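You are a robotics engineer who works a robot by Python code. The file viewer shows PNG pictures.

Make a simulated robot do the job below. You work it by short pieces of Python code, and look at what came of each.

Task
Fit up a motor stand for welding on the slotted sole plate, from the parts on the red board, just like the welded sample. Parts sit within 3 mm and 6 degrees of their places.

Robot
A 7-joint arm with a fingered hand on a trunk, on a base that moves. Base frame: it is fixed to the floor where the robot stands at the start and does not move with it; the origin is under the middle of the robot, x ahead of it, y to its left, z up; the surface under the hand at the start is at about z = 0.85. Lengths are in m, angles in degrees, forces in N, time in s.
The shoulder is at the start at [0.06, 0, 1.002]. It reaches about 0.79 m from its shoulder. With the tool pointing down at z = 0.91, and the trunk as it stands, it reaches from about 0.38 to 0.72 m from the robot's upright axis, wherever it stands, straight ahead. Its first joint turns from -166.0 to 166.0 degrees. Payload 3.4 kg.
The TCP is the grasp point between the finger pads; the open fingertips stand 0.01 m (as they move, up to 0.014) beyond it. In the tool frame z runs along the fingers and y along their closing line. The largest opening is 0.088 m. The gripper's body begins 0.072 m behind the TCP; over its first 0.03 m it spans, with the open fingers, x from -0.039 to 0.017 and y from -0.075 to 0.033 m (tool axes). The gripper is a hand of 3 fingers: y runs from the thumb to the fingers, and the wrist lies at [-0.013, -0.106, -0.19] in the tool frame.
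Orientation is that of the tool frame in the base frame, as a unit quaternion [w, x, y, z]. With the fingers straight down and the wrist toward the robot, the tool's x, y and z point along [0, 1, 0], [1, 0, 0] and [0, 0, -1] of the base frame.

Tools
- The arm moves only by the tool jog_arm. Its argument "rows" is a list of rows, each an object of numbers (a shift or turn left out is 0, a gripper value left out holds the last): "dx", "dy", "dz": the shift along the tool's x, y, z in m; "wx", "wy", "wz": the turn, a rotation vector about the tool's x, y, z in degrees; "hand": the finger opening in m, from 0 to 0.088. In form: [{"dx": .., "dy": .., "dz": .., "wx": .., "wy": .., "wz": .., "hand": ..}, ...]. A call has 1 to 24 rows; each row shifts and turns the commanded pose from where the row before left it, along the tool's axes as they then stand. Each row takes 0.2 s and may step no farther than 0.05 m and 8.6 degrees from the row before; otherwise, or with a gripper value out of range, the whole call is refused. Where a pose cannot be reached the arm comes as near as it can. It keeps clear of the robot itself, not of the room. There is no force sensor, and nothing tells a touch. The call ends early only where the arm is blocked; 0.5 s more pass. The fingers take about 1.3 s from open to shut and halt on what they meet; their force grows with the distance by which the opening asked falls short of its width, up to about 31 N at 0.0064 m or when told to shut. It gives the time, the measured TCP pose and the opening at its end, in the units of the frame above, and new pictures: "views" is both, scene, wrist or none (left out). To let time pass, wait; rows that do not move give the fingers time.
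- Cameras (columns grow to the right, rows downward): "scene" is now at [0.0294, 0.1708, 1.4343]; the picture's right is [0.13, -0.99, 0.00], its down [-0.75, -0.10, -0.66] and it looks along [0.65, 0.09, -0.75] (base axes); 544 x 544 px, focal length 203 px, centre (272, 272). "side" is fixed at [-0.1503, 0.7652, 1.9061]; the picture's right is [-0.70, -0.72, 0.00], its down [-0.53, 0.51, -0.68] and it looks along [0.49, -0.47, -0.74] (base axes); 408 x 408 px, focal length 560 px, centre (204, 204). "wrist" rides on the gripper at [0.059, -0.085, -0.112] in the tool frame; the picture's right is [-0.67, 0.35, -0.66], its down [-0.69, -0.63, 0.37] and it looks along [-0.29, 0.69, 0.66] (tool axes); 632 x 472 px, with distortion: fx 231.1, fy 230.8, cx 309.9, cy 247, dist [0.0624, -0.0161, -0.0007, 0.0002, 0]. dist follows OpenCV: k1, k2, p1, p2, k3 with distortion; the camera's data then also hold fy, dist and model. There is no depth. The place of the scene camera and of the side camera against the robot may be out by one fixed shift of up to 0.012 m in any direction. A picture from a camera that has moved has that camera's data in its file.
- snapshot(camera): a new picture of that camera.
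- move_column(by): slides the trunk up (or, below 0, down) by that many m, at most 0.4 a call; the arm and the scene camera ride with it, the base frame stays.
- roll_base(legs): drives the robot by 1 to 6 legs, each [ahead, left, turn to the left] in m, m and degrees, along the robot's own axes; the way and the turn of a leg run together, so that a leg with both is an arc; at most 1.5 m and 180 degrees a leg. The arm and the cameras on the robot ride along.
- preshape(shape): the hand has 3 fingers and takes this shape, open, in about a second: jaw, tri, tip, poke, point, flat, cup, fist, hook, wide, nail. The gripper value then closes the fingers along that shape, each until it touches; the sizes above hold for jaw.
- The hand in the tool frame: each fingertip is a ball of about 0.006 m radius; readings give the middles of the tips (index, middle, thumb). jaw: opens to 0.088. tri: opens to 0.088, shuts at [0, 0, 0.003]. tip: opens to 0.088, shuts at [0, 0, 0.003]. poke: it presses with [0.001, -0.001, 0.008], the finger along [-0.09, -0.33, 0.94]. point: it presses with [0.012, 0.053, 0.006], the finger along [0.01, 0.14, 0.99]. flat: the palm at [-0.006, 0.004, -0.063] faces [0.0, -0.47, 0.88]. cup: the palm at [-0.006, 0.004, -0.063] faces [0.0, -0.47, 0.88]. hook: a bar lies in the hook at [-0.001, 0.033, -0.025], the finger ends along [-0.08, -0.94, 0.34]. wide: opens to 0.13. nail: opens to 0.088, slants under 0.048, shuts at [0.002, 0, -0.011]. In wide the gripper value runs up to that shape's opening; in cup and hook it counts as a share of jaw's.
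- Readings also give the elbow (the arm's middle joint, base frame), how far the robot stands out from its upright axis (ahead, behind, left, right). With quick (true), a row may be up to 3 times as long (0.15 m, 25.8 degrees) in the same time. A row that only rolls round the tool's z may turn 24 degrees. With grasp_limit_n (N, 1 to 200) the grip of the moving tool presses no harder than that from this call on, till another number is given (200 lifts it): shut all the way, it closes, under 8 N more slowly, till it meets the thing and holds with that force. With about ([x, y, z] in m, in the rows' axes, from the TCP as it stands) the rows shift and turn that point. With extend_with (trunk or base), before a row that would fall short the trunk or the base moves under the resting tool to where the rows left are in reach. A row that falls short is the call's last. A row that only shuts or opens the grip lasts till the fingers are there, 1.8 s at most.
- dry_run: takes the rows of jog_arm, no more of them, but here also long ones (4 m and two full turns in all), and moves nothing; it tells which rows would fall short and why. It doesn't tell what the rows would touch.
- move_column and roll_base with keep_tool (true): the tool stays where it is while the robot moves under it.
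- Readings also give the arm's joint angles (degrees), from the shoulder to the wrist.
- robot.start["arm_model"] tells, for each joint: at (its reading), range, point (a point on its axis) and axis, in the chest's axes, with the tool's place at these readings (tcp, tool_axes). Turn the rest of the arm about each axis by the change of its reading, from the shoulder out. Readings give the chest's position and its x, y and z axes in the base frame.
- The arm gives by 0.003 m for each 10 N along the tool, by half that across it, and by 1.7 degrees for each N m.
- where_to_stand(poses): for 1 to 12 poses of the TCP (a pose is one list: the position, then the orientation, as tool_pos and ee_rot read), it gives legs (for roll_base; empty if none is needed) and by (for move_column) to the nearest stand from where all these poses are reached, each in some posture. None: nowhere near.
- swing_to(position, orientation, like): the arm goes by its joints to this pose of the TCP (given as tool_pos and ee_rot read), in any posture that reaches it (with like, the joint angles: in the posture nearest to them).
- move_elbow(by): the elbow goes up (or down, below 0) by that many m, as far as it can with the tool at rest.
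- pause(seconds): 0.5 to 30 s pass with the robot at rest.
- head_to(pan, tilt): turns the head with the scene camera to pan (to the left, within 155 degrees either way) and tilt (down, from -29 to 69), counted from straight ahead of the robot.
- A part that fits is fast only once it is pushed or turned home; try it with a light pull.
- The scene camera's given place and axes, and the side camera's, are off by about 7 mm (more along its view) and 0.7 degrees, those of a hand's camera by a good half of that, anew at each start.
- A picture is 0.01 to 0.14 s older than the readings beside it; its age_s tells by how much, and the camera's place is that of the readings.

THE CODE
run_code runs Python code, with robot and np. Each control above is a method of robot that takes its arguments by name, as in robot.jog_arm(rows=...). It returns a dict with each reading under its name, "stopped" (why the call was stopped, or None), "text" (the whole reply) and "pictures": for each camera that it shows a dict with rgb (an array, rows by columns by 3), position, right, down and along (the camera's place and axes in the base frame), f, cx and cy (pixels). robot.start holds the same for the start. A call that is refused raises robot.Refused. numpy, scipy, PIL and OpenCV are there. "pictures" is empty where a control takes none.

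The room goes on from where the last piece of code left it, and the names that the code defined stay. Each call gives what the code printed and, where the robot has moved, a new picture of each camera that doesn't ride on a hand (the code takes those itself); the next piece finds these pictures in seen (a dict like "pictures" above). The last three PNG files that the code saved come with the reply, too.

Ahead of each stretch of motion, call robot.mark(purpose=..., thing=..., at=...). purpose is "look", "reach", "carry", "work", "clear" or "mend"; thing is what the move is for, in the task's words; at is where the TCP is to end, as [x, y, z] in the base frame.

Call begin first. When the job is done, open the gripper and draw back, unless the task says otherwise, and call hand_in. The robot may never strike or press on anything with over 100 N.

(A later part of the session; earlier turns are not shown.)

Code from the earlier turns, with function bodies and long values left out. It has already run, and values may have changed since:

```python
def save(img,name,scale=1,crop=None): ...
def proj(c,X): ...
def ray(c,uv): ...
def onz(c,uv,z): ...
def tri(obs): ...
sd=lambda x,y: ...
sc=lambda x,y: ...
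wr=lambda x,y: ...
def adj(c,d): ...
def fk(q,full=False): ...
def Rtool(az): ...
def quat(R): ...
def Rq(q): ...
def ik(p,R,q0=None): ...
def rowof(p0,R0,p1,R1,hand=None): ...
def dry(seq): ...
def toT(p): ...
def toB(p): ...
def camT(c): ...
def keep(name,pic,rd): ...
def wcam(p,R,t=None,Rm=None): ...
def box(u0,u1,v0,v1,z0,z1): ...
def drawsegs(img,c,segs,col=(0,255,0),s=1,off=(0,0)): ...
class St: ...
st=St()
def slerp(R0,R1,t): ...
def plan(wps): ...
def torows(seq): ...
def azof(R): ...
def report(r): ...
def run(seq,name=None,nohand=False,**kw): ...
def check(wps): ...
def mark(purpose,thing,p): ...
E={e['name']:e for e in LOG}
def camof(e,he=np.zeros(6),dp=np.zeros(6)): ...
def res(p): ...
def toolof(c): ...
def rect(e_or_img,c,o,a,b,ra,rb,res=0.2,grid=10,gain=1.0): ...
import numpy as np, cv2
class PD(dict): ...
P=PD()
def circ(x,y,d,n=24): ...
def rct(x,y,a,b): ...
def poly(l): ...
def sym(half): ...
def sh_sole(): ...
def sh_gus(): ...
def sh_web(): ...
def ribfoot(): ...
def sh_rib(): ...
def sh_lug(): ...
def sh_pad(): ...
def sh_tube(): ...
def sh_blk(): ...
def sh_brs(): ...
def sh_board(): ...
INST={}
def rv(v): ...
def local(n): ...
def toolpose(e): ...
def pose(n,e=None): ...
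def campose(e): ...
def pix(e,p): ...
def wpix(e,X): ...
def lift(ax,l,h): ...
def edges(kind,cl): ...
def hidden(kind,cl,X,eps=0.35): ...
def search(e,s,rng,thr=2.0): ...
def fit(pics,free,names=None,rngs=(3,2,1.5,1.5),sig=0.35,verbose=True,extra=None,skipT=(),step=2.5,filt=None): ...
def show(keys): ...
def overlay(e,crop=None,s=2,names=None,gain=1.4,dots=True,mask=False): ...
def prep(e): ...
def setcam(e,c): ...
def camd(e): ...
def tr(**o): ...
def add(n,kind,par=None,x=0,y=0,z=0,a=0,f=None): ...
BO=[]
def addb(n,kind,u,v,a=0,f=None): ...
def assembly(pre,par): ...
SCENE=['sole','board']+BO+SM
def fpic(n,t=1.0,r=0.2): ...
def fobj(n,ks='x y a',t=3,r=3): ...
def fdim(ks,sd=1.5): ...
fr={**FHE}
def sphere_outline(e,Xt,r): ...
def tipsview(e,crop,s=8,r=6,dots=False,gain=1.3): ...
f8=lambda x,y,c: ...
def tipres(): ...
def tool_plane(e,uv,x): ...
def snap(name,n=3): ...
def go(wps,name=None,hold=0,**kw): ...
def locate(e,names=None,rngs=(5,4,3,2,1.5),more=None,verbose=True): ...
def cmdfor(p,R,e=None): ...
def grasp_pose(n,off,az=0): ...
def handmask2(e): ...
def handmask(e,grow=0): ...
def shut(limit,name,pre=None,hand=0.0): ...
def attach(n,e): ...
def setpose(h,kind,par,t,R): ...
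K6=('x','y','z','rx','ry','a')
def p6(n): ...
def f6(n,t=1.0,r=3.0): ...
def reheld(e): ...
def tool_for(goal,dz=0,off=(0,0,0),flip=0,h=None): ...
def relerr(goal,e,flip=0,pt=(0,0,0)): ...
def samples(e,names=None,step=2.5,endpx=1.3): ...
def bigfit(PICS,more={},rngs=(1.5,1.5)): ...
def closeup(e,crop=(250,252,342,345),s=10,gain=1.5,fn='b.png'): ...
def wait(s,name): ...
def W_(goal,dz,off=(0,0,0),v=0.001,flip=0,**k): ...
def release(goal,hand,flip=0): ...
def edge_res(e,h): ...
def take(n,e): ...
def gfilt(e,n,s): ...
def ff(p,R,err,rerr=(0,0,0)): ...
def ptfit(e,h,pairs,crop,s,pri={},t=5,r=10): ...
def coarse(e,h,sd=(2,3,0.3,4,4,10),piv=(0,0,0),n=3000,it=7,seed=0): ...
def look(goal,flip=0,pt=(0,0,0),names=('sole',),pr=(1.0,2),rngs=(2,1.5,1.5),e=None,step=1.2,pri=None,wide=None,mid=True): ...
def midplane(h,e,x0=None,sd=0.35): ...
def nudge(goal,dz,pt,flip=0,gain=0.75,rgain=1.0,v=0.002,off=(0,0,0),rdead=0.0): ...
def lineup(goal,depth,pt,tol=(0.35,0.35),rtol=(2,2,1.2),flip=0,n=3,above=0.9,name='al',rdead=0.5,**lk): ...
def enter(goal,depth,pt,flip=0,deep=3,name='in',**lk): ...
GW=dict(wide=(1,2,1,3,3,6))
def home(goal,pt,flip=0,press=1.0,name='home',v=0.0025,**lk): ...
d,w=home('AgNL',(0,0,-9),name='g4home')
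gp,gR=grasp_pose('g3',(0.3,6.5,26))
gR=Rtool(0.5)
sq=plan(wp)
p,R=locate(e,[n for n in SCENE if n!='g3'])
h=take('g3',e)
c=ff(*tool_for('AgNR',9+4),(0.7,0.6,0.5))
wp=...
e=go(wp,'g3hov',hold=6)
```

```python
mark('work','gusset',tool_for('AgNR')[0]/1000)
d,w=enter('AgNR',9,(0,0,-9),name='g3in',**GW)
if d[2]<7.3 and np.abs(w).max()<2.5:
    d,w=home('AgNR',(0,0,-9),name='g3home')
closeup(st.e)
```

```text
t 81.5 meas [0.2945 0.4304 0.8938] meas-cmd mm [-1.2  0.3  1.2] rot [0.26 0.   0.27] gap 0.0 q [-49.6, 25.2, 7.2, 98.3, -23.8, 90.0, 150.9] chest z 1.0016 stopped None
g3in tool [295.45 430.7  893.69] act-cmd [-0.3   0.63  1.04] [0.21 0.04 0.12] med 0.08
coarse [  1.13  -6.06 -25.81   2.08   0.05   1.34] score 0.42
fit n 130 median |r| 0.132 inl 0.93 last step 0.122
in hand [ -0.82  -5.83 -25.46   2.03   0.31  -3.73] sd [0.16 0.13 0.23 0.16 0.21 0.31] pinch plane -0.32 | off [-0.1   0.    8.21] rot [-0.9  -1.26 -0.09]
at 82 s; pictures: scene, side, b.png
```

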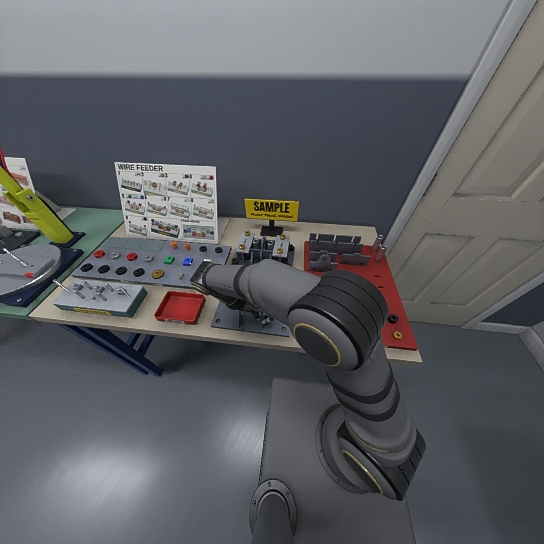

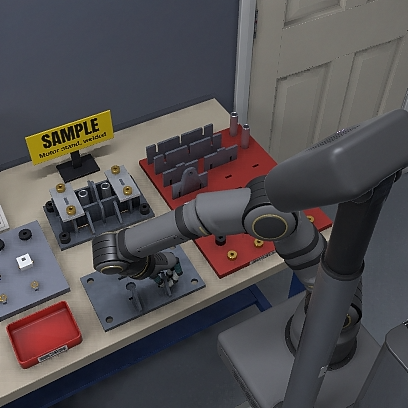

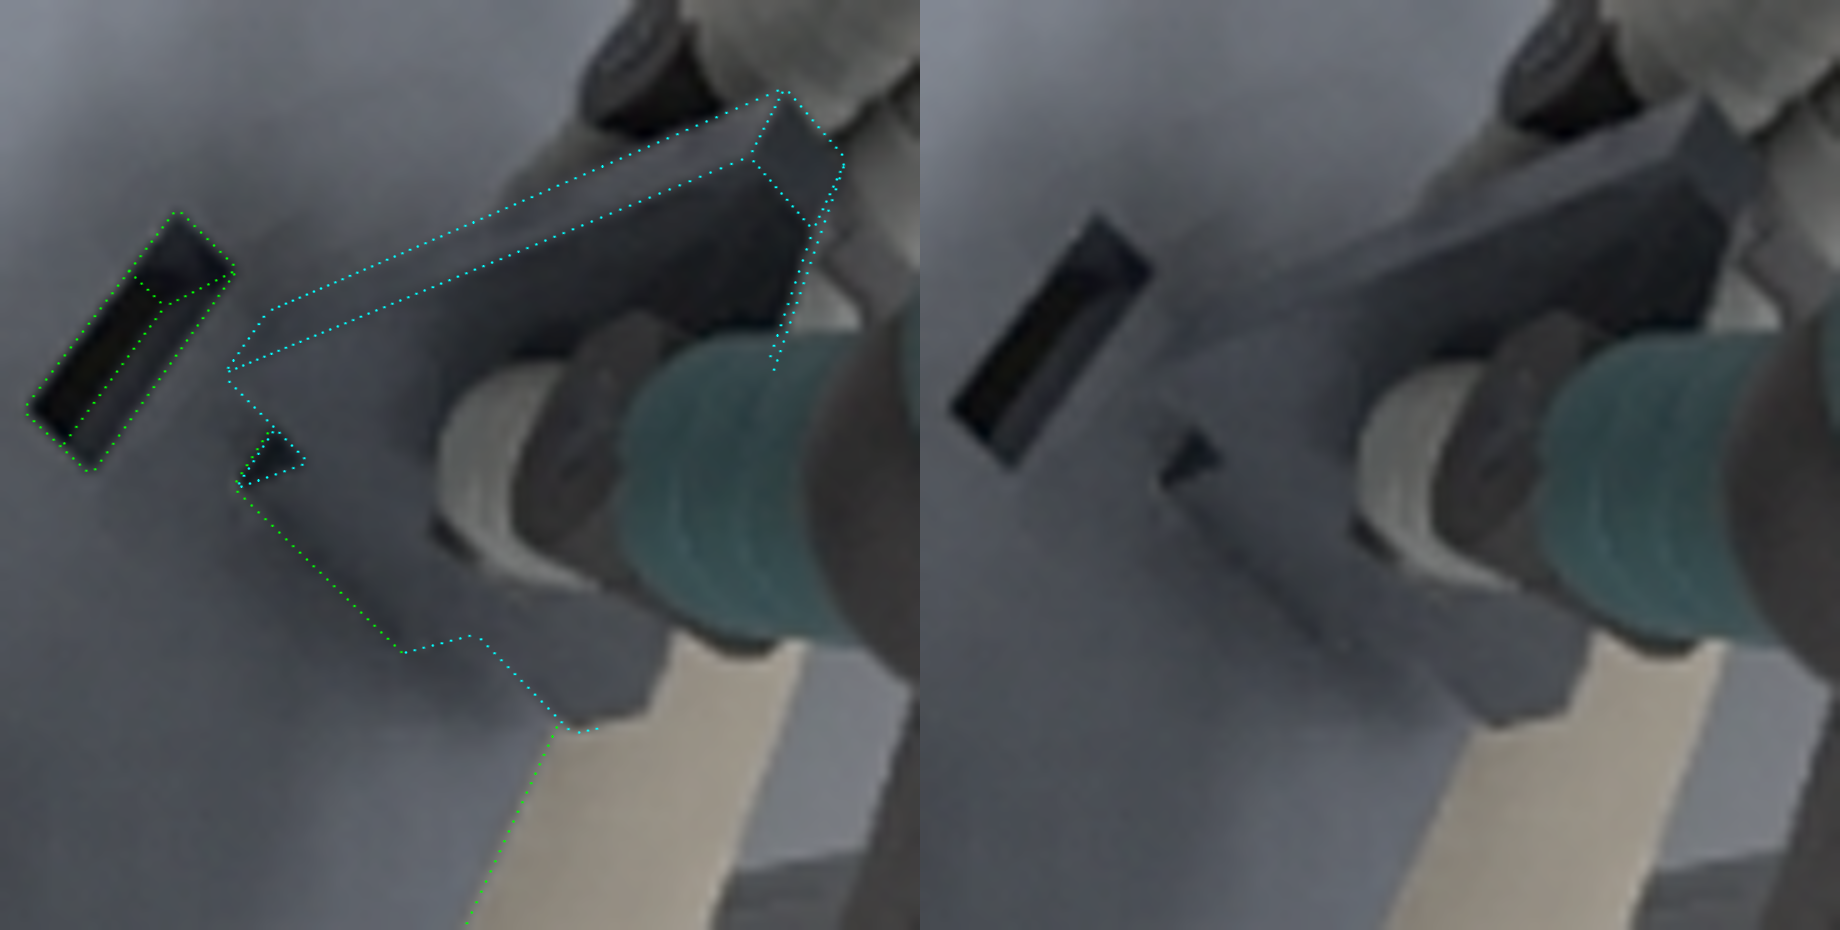

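```python
mark('mend','gusset',st.p+[0,-0.0006,0.003])
e=go([dict(p=st.p+[0,-0.0006,0.0030],v=0.002)],'g3al',hold=4);st.pri={'z':(-25.2,0.5)}
d,w=look('AgNR',pt=(0,0,-9),rngs=(2,1.5,1.5,1.5),**GW);print(e['tips']);closeup(e)
```

```text
t 82.8 meas [0.2941 0.4293 0.8961] meas-cmd mm [-1.6 -0.2  0.5] rot [0.26 0.   0.27] gap 0.0 q [-49.6, 24.7, 7.2, 98.4, -23.8, 90.3, 150.8] chest z 1.0016 stopped None
g3al tool [294.69 429.86 896.12] act-cmd [-1.06  0.38  0.47] [0.2  0.04 0.13] med 0.07
coarse [  0.11  -6.67 -26.42   1.01   0.23  -2.97] score 0.53
fit n 160 median |r| 0.121 inl 0.93 last step 0.008
in hand [ -0.69  -6.42 -25.45   0.76   0.04  -3.79] sd [0.18 0.12 0.28 0.13 0.18 0.24] pinch plane -0.30 | off [-1.62 -1.08 10.66] rot [-1.26 -0.01 -0.16]
[[ 0.005   0.0073  0.0028]
 [-0.0095  0.0054  0.0041]
 [-0.001  -0.0073  0.0028]]
at 83 s; pictures: scene, side, b.png
```

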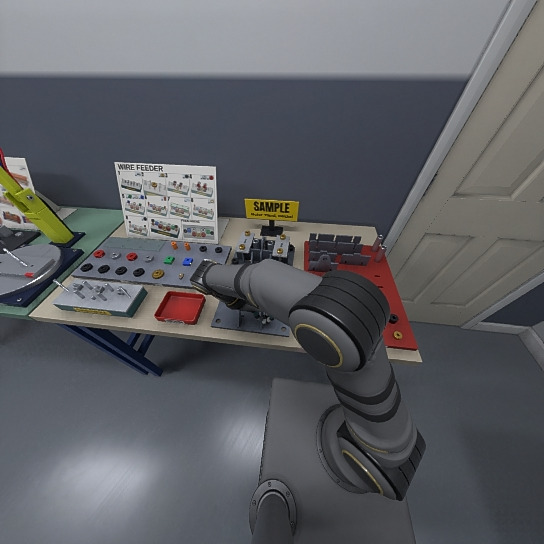

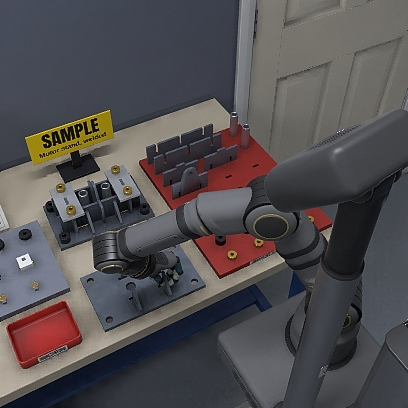

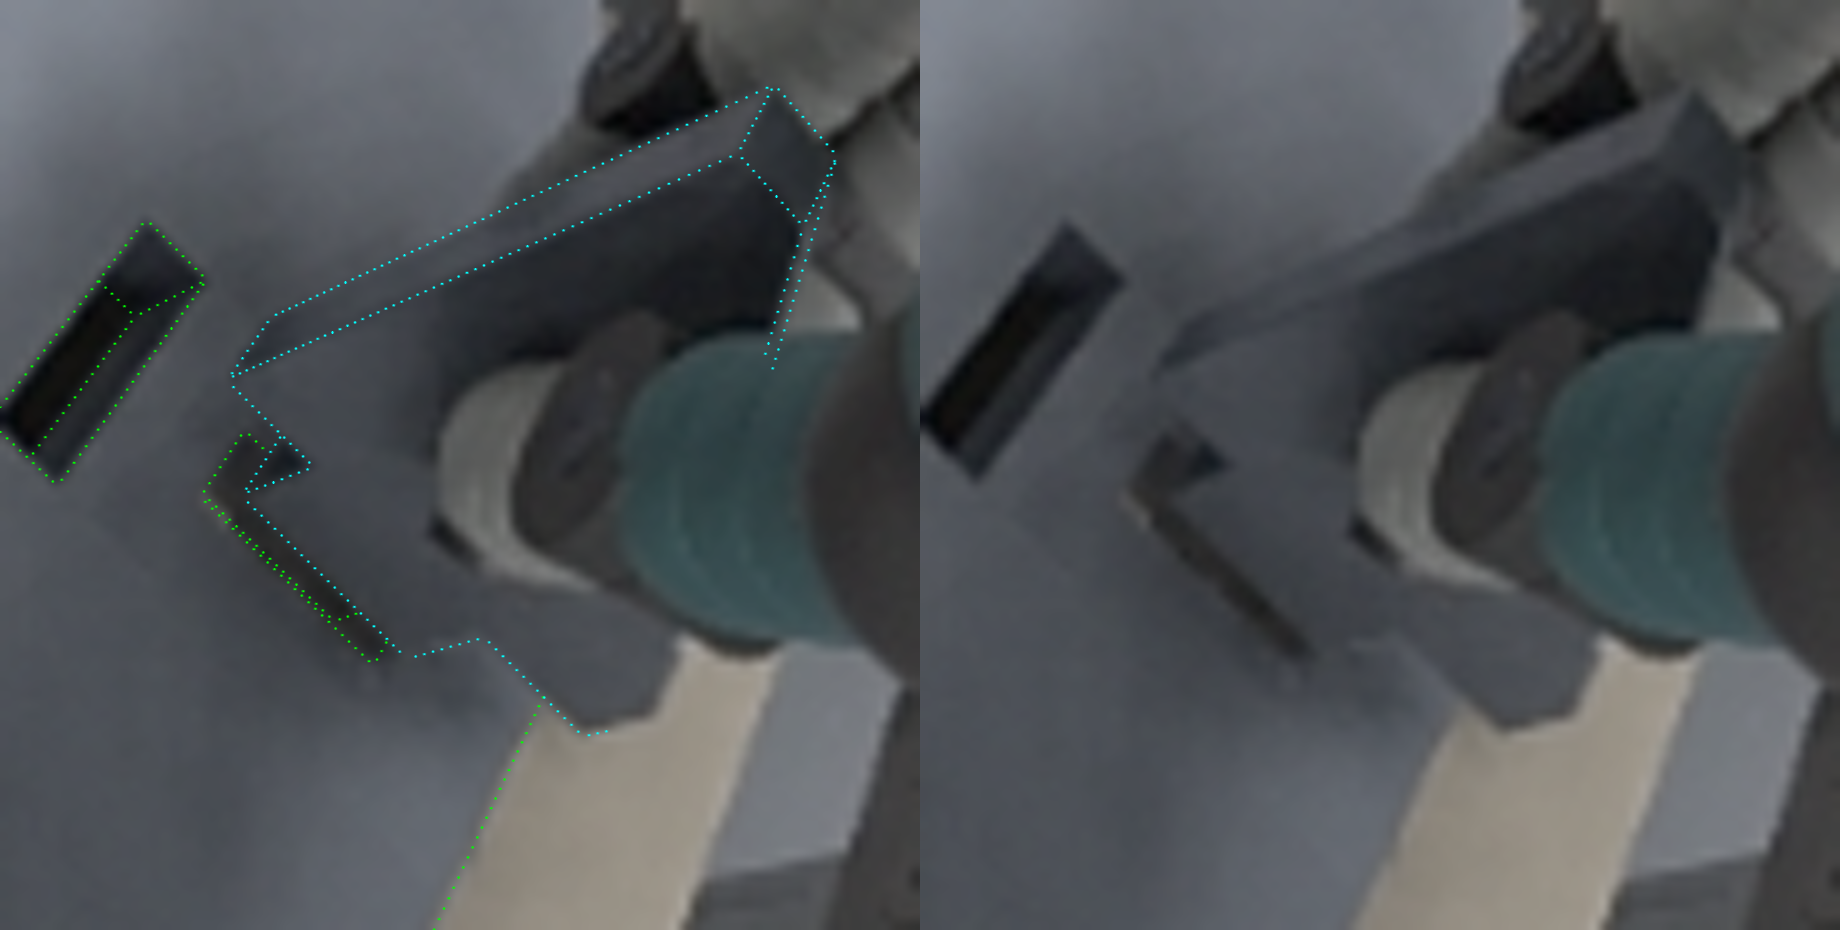

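```python
mark('work','gusset',tool_for('AgNR')[0]/1000)
if lineup('AgNR',9,(0,0,-9),tol=(0.5,0.5),name='g3al',above=0.7,rdead=1.0,**GW):
    d,w=enter('AgNR',9,(0,0,-9),name='g3in',deep=3.5,**GW)
closeup(st.e)
```

```text
t 83.9 meas [0.2955 0.4282 0.8952] meas-cmd mm [-1.4 -1.3  0.5] rot [-0.09  0.16  0.27] gap 0.0 q [-49.2, 24.2, 7.2, 98.9, -23.5, 89.4, 150.3] chest z 1.0016 stopped None
g3al_2 tool [296.14 429.51 895.89] act-cmd [-0.83 -0.    1.2 ] [-0.13  0.17  0.13] med 0.08
coarse [ -0.24  -6.28 -26.05   1.1    0.04  -2.44] score 0.51
fit n 160 median |r| 0.118 inl 0.92 last step 0.024
in hand [ -0.77  -6.34 -25.36   0.75  -0.04  -3.66] sd [0.19 0.13 0.29 0.14 0.18 0.25] pinch plane -0.42 | off [-0.17 -0.78 10.53] rot [-0.41  0.13 -0.02]
t 85.0 meas [0.2964 0.4302 0.8937] meas-cmd mm [-0.7  0.1 -0.2] rot [-0.09  0.16  0.27] gap 0.0 q [-49.2, 24.5, 7.2, 98.7, -23.5, 89.3, 150.4] chest z 1.0016 stopped None
g3al_3 tool [296.51 430.35 894.4 ] act-cmd [-0.59  0.26  0.54] [-0.14  0.16  0.13] med 0.08
coarse [  1.49  -6.68 -25.75  -0.19  -1.49   1.88] score 0.38
fit n 145 median |r| 0.164 inl 0.85 last step 0.068
in hand [ -0.15  -6.86 -25.64  -0.28  -1.18  -4.04] sd [0.19 0.14 0.3  0.14 0.19 0.27] pinch plane -0.22 | off [-0.44 -0.78  8.77] rot [-1.64  1.06 -0.4 ]
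t 86.1 meas [0.2966 0.4298 0.8957] meas-cmd mm [-0.2  0.1  0.8] rot [0.1  0.01 0.14] gap 0.0 q [-49.1, 22.7, 7.2, 100.5, -23.4, 87.2, 151.2] chest z 1.0016 stopped None
g3al_4 tool [296.3  430.87 895.83] act-cmd [-0.49  1.17  0.9 ] [ 0.09 -0.04  0.14] med 0.07
coarse [  1.75  -7.58 -25.96  -1.29  -1.99   0.42] score 0.31
fit n 126 median |r| 0.125 inl 0.90 last step 0.020
in hand [ -0.02  -6.84 -25.64  -0.14  -1.41  -4.07] sd [0.2  0.14 0.31 0.16 0.21 0.28] pinch plane -0.18 | off [ 0.14  0.7  10.04] rot [ 0.03 -0.33 -0.42]
at 86 s; pictures: scene, side, b.png
```

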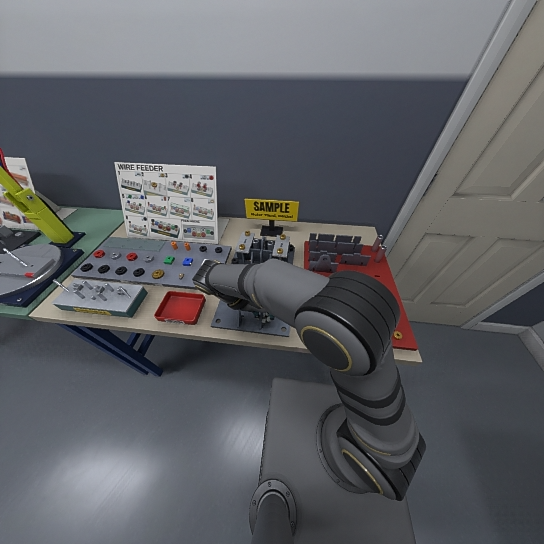

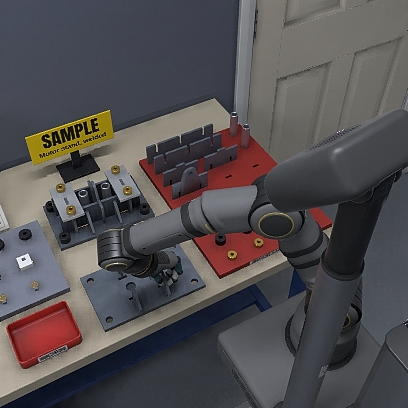

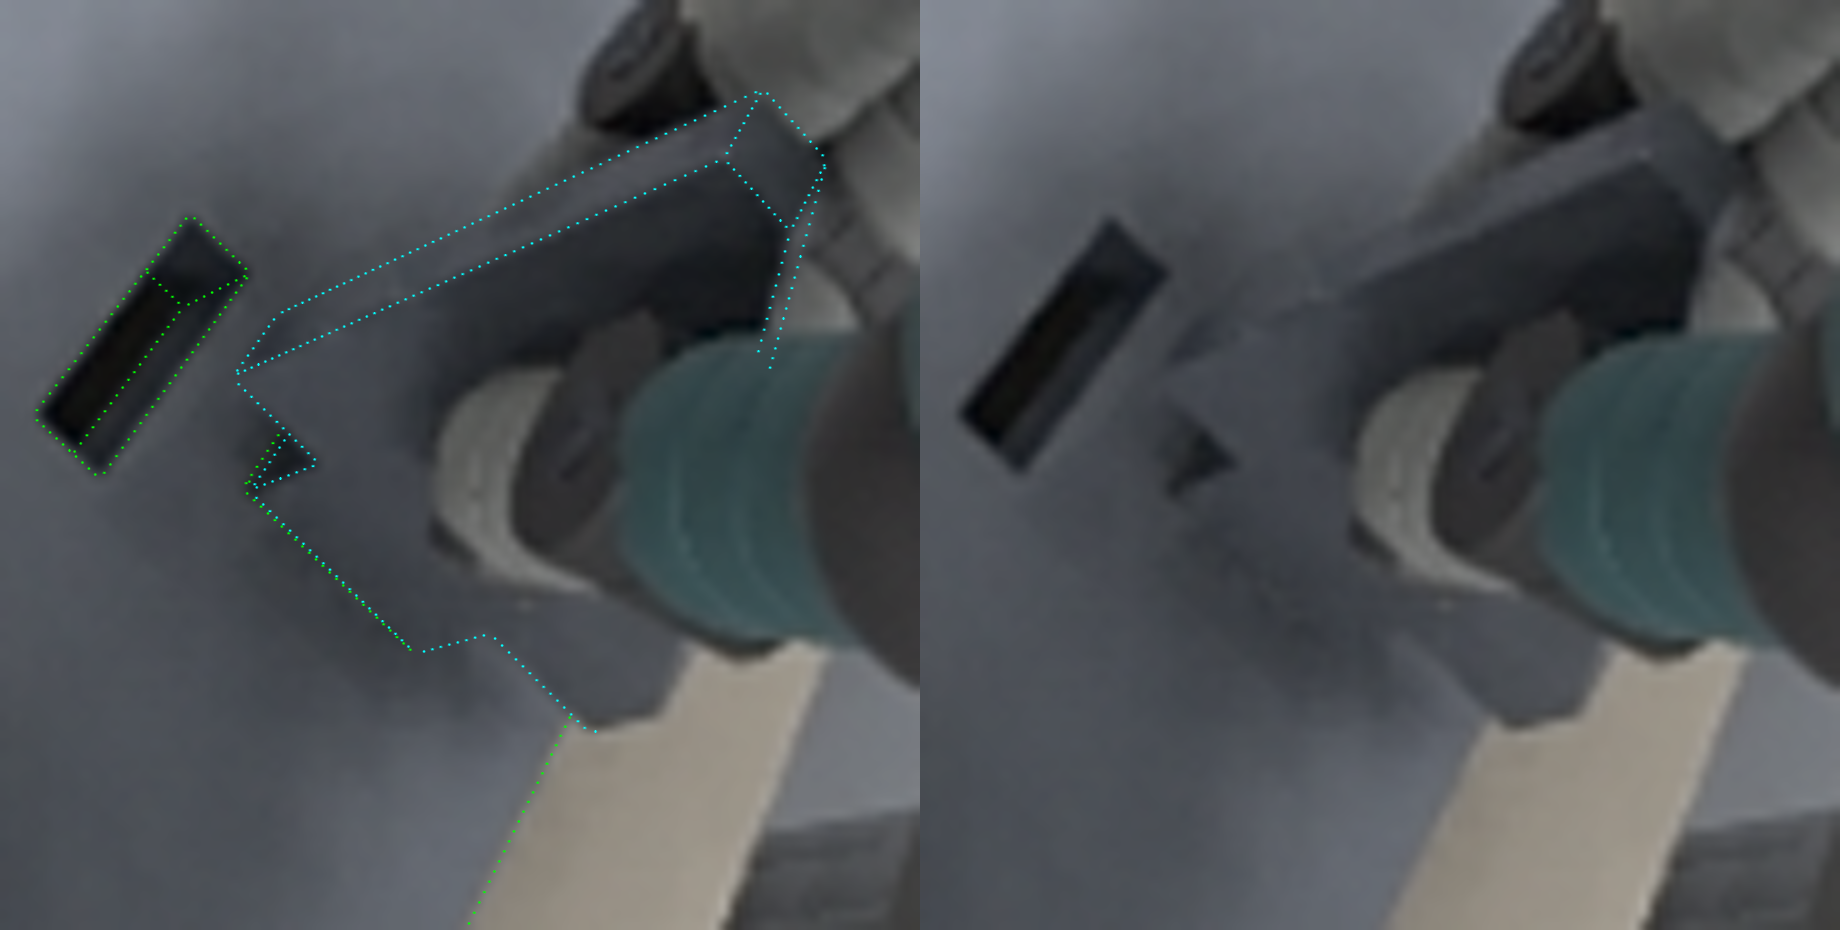

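```python
a=dict(p=st.p+[-0.00015,-0.0005,-0.0009],v=0.0007)
e=go([a,dict(p=a['p']-[0,0,0.0038],v=0.001)],'g3in',hold=2)
d,w=look('AgNR',pt=(0,0,-9),rngs=(2,1.5,1.5,1.5));closeup(st.e)
```

```text
t 87.8 meas [0.2967 0.431  0.8903] meas-cmd mm [0.  1.8 0.1] rot [0.1  0.01 0.14] gap 0.0008 q [-49.1, 23.2, 7.1, 100.7, -23.5, 86.5, 151.3] chest z 1.0016 stopped None
g3in_2 tool [297.25 430.19 891.26] act-cmd [0.61 1.   1.04] [ 0.09 -0.01  0.15] med 0.07
fit n 125 median |r| 0.154 inl 0.86 last step 0.010
in hand [ -0.21  -7.38 -25.37  -1.48  -1.35  -4.61] sd [0.19 0.14 0.3  0.14 0.23 0.31] pinch plane -0.28 | off [0.33 0.18 5.75] rot [-0.01  1.03 -0.94]
at 88 s; pictures: scene, side, b.png
```

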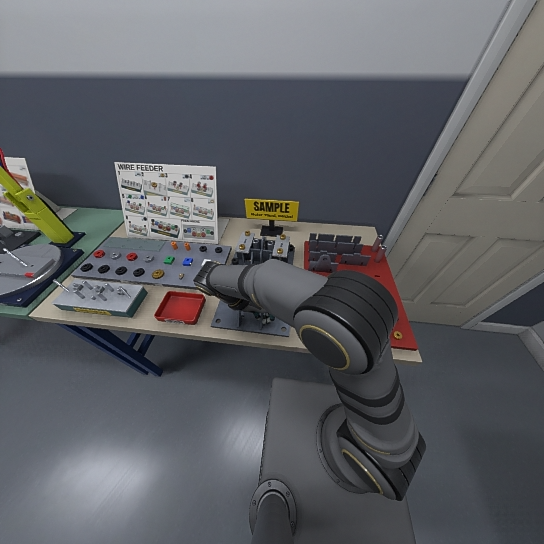

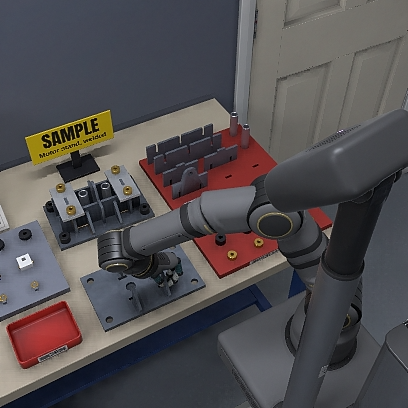

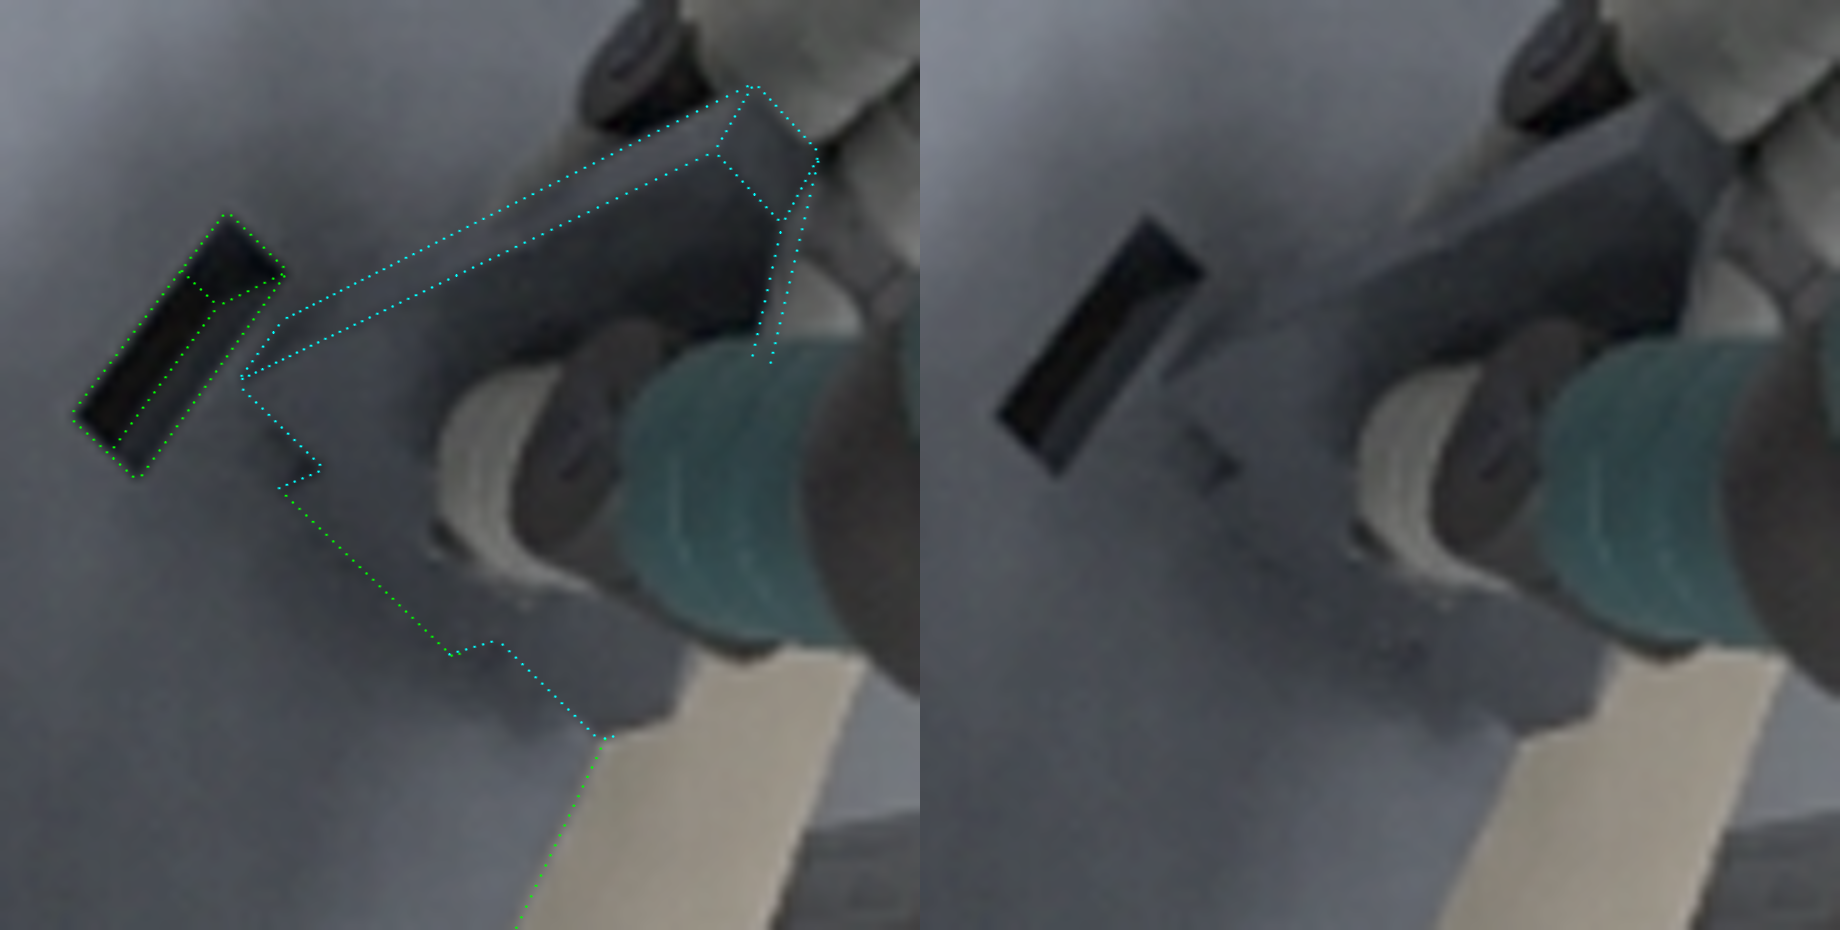

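```python
d,w=home('AgNR',(0,0,-9),name='g3home');assert d[2]<1.2
print('tray rim',[np.round(onz(camd(E['V1']),wr(*uv),0.88)[0]*1000) for uv in [(541,322),(627,405),(618,252)]])
mark('clear','gusset',st.p+[0,0,0.06])
release('AgNR',0.02)
P['bk.sh']=9;P['bk.sd']=16;P['br.sh']=7;P['br.sd']=12
def round_grasp(n,az,z,x=-1.5,y=0):
    R=Rtool(az);return pose(n)[0]+[0,0,z]-R@np.array([x,y,0]),R
BAZ=70
gp,gR=round_grasp('bk1',BAZ,13.5)
c=ff(gp,gR,(-0.3,-0.4,0.5))
wp=[dict(p=st.p+[0,0,0.055],v=0.025,r=0.02),dict(p=[0.36,0.34,0.942],az=-10,hand=0.04,r=0.05),dict(p=[c['p'][0],c['p'][1],0.925],R=gR,r=0.02),dict(**c,v=0.015)]
check(wp);print(len(plan(wp)))
```

```text
t 88.7 meas [0.2963 0.4292 0.8861] meas-cmd mm [-0.2  0.1  2.6] rot [0.1  0.01 0.14] gap 0.0008 q [-49.0, 23.7, 7.0, 101.1, -23.6, 85.6, 151.6] chest z 1.0016 stopped None
g3home tool [297.25 429.84 885.89] act-cmd [0.77 0.73 2.41] [0.07 0.   0.16] med 0.08
fit n 107 median |r| 0.129 inl 0.89 last step 0.047
in hand [ -0.54  -7.56 -25.27  -1.09  -0.44  -4.44] sd [0.21 0.18 0.3  0.2  0.29 0.44] pinch plane -0.24 | off [0.17 0.28 0.48] rot [ 0.9   0.72 -0.76]
tray rim [array([274., 602., 880.]), array([353., 611., 880.]), array([271., 755., 880.])]
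t 90.1 meas [0.2968 0.429  0.885 ] meas-cmd mm [ 0.3 -0.1  1.5] rot [0.1  0.01 0.14] gap 0.0209 q [-49.0, 23.7, 7.0, 101.3, -23.6, 85.4, 151.6] chest z 1.0016 stopped None
25 rows: every row is in reach
25
at 90 s; pictures: scene, side
```

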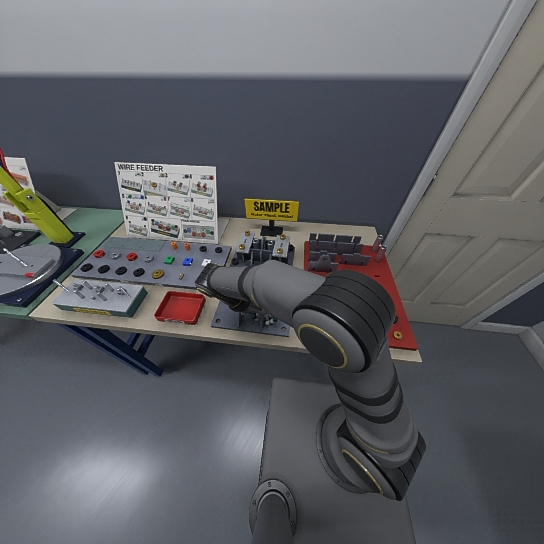

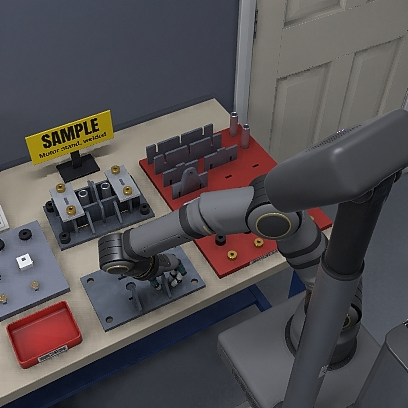

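```python
def trn(**o):
    X,r=tri([(camd(E[n]),wr(*uv)+0.5) for n,uv in o.items()]);return np.round(X*1000,1),np.abs(r).max()
print(trn(V1=(541,322),g2hov=(508,262),g1hov=(563,222)),trn(V1=(627,405),g2hov=(628,392),g1hov=(660,337)))
BAZ=45
gp,gR=round_grasp('bk1',BAZ,13.5)
c=ff(gp,gR,(-0.3,-0.4,0.5))
wp=[dict(p=st.p+[0,0,0.055],v=0.025,r=0.02),dict(p=[0.355,0.33,0.942],az=-15,hand=0.04,r=0.05),dict(p=[c['p'][0],c['p'][1],0.92],R=gR,r=0.02),dict(**c,v=0.015)]
check(wp);mark('reach','black boss',gp/1000)
e=go(wp,'bk1pre',hold=2);p,R=locate(e);print('to go',np.round(gp-p,2),e['tips'])
save(overlay(e,s=2),'a.png');save(tipsview(e,(230,210,390,360),7,dots=True,gain=2),'b.png')
```

```text
(array([271.7, 631.1, 859.2]), np.float64(0.9)) (array([362.5, 653.3, 849.6]), np.float64(0.4))
21 rows: every row is in reach
t 95.7 meas [0.3479 0.258  0.8803] meas-cmd mm [-0.7 -1.4  1.3] rot [ 0.06  0.22 -0.  ] gap 0.0385 q [-79.5, -40.6, -75.2, 142.6, -33.6, 23.9, -18.7] chest z 1.0006 stopped None
fit n 2157 median |r| 0.181 inl 0.81 last step 0.008
bk1pre tool [347.85 258.63 879.56] act-cmd [-0.74 -0.77  0.52] [-0.    0.18 -0.11] act-read [-0.72  0.25 -0.24 -0.08 -0.06 -0.09]
to go [ 0.44  0.37 -0.02] [[ 0.0053  0.0264  0.0031]
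 [-0.0086  0.0252  0.0033]
 [-0.0016 -0.0263  0.0014]]
at 96 s; pictures: scene, side, a.png, b.png
```

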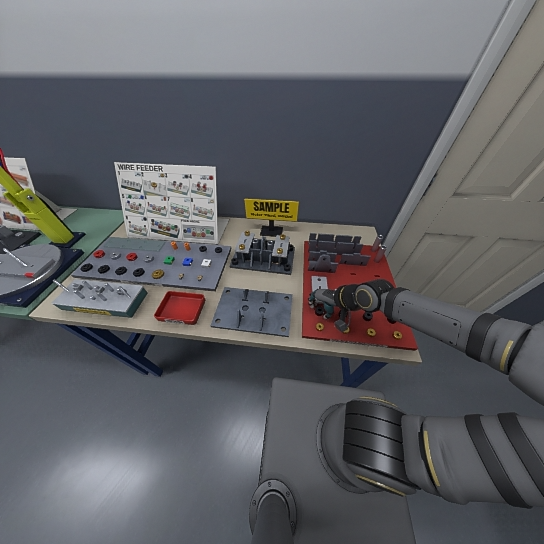

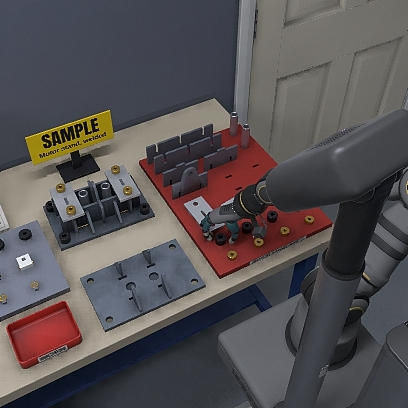

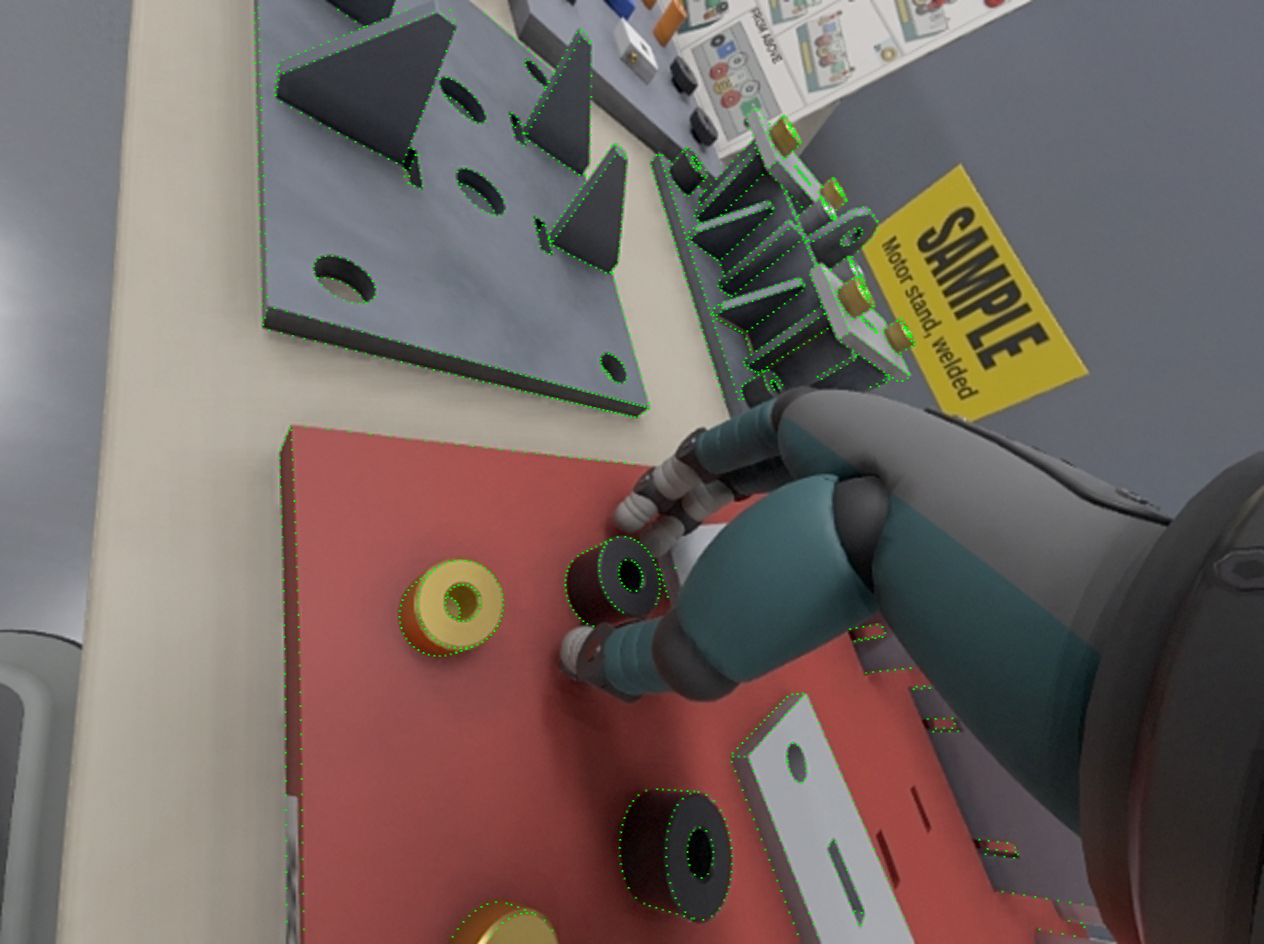

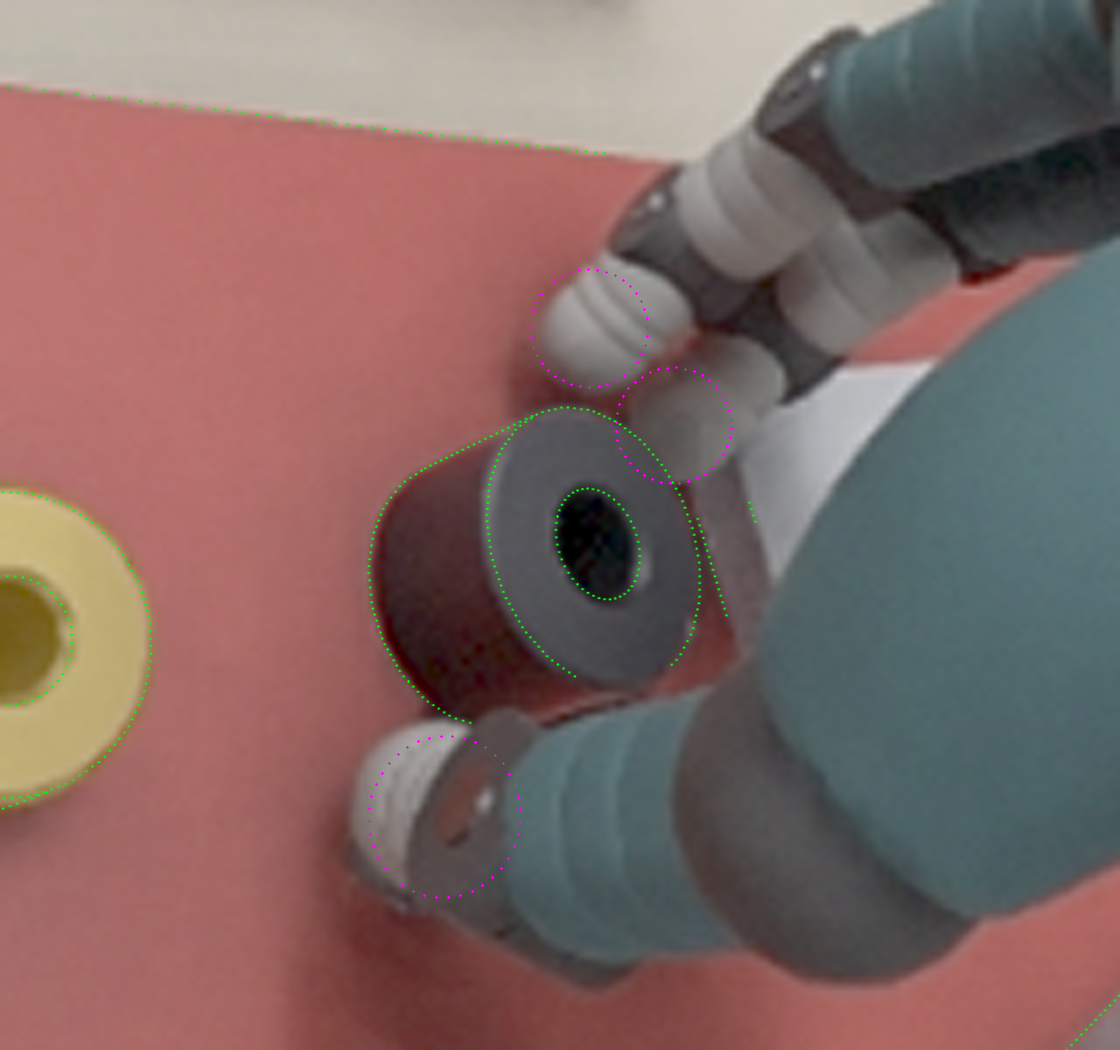

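```python
print(st.last['elbow'])
PICS=[E[n] for n in('start','stand','V1','V2','V3b','g2pre','g2up','g2hov','g1pre','g4pre','g3pre','g4hov','g3hov','bk1pre')]
for n in('g1','g2','g3','g4'):
    for k in 'xya': fr.pop(n+'.'+k,None)
for k in 'g.h g.b g.top g.toe'.split(): fr.pop(k,None)
bigfit(PICS)
for n in BO: print(n,np.round(pose(n)[0],1),round(P[n+'.a']+P['board.a'],2),end=' | ')
e=shut(8,'bk1grip');p,R=locate(e,[n for n in SCENE if n!='bk1']);h=take('bk1',e);print(e['tips'])
def upright(h):
    P[h+'.a']=0.
def f6(n,t=1.0,r=3.0):
    d={n+'.'+k:(None,t if k in 'xyz' else r) for k in K6}
    if INST[n][0] in('blk','brs','tube'): d[n+'.a']=(None,1e-4)
    return d
st.pri={'z':(P[h+'.z']+0.1,0.25)}
fit([e],{**f6(h,1,1.5),h+'.z':st.pri['z']},names=[h],rngs=(2,1.5,1.5),step=1.2);print(p6(h));closeup(e,gain=2,fn='a.png')
```

```text
[0.0478, 0.017, 1.2048]
fit n 23465 median |r| 0.141 inl 0.89 last step 0.084
he.x=-0.05(0.27)  he.y=-0.78(0.26)  he.z=5.05(0.49)  he.rx=-0.40(0.03)  he.ry=0.37(0.03)  he.a=0.37(0.08)
K.f=-0.04(0.06)  K.cx=-0.50(0.05)  K.cy=-0.37(0.04)
bo.L=319.56(0.06)  bo.W=429.53(0.10)  bo.t=15.56(0.04)  so.t=9.85(0.02)  groove=12.37(0.04)  tu.in=11.82(0.10)  p.t=7.87(0.02)  bk.h=17.52(0.03)  br.h=11.74(0.03)  g.h=49.85(0.00)  w.h=59.70(0.03)  r.h=60.19(0.03)  tu.h=81.80(0.07)
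t=6.00(0.00)  so.W=150.07(0.03)  so.hu=56.04(0.02)  so.hv=102.02(0.02)  so.hd=16.50(0.03)  so.wu=30.00(0.01)  so.wv=35.03(0.02)  so.sw=6.55(0.02)  so.wl=20.56(0.03)  so.gu=51.61(0.02)  so.gv=34.99(0.01)  so.gl=18.53(0.06)  so.tv=28.03(0.01)  so.td=22.53(0.02)  so.tz=7.87(0.06)  g.a=17.90(0.00)  g.b=19.85(0.00)  g.top=5.69(0.00)  g.toe=7.88(0.00)  g.ch=0.30(0.00)  w.L=199.62(0.06)  w.sw=6.78(0.03)  w.sd=30.37(0.06)  w.s=69.95(0.02)  r.L=99.74(0.03)  r.sw=6.79(0.03)  r.sd=30.75(0.06)  r.tw=25.19(0.00)  r.th=7.81(0.03)  l.a=7.89(0.06)  l.h=34.98(0.03)  l.b=15.89(0.05)  l.h2=28.16(0.09)  l.c=23.91(0.03)  l.hz=19.25(0.03)  l.hd=13.95(0.04)  p.L=109.91(0.03)  p.W=51.77(0.01)  p.sl=24.93(0.05)  p.sw=6.87(0.02)  p.hu=40.03(0.02)  p.hd=12.85(0.02)  tu.d=22.17(0.06)  tu.di=15.24(0.10)  bk.d=25.42(0.03)  bk.di=10.05(0.05)  br.d=21.06(0.03)  br.di=8.94(0.05)
sole.x=341.59(0.34)  sole.y=464.55(0.29)  sole.z=860.23(0.53)  sole.a=-0.93(0.07)
board.x=481.68(0.34)  board.y=147.56(0.28)  board.z=866.09(0.53)  board.a=-0.03(0.07)
g1 [527.2 127.3 866.1] 0.06 | g2 [477.1 127.4 866.1] 0.01 | g3 [527.1  42.3 866.1] 0.44 | g4 [477.   42.4 866.1] 0.47 | lug [527.1 242.5 853.7] 0.01 | r1 [577.1 242.5 853.7] -0.09 | r2 [577.  122.5 853.7] -0.06 | wN [627.2 192.5 866.1] -0.01 | wF [672.  192.3 866.1] 0.05 | t1 [667.1  27.3 854.3] -0.03 | t2 [607.   27.3 854.3] -0.03 | p1 [438.3 251.9 866.1] 2.17 | p2 [426.8 142.6 866.1] -81.12 | bk1 [348.9 257.7 866.1] -0.03 | br1 [296.8 257.5 866.1] -0.03 | bk2 [349.  184.6 866.1] -0.03 | br2 [297.3 184.4 866.1] -0.03 | bk3 [349.1 111.7 866.1] -0.03 | br3 [296.6 111.  866.1] -0.03 | bk4 [349.1  38.6 866.1] -0.03 | br4 [296.9  38.6 866.1] -0.03 | t 97.4 meas [0.3477 0.2579 0.8803] meas-cmd mm [-0.9 -1.5  1.3] rot [ 0.06  0.22 -0.  ] gap 0.0209 q [-79.5, -40.6, -75.2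, 142.6, -33.6, 23.9, -18.7] chest z 1.0006 stopped None
fit n 2061 median |r| 0.166 inl 0.83 last step 0.007
bk1grip tool [347.89 258.81 879.3 ] act-cmd [-0.7  -0.58  0.27] [ 0.02  0.18 -0.1 ] act-read [-0.52  0.59 -0.45 -0.06 -0.05 -0.08]
in hand [ -0.02  -1.53 -13.21  -0.14  -0.11 -44.93]
[[ 0.0047  0.0155  0.0037]
 [-0.0091  0.0163  0.0043]
 [ 0.0003 -0.0158  0.0029]]
fit n 145 median |r| 0.212 inl 0.86 last step 0.592
[  1.32  -1.89 -13.49  -1.53  -0.4  -44.93]
at 97 s; pictures: scene, side, a.png
```

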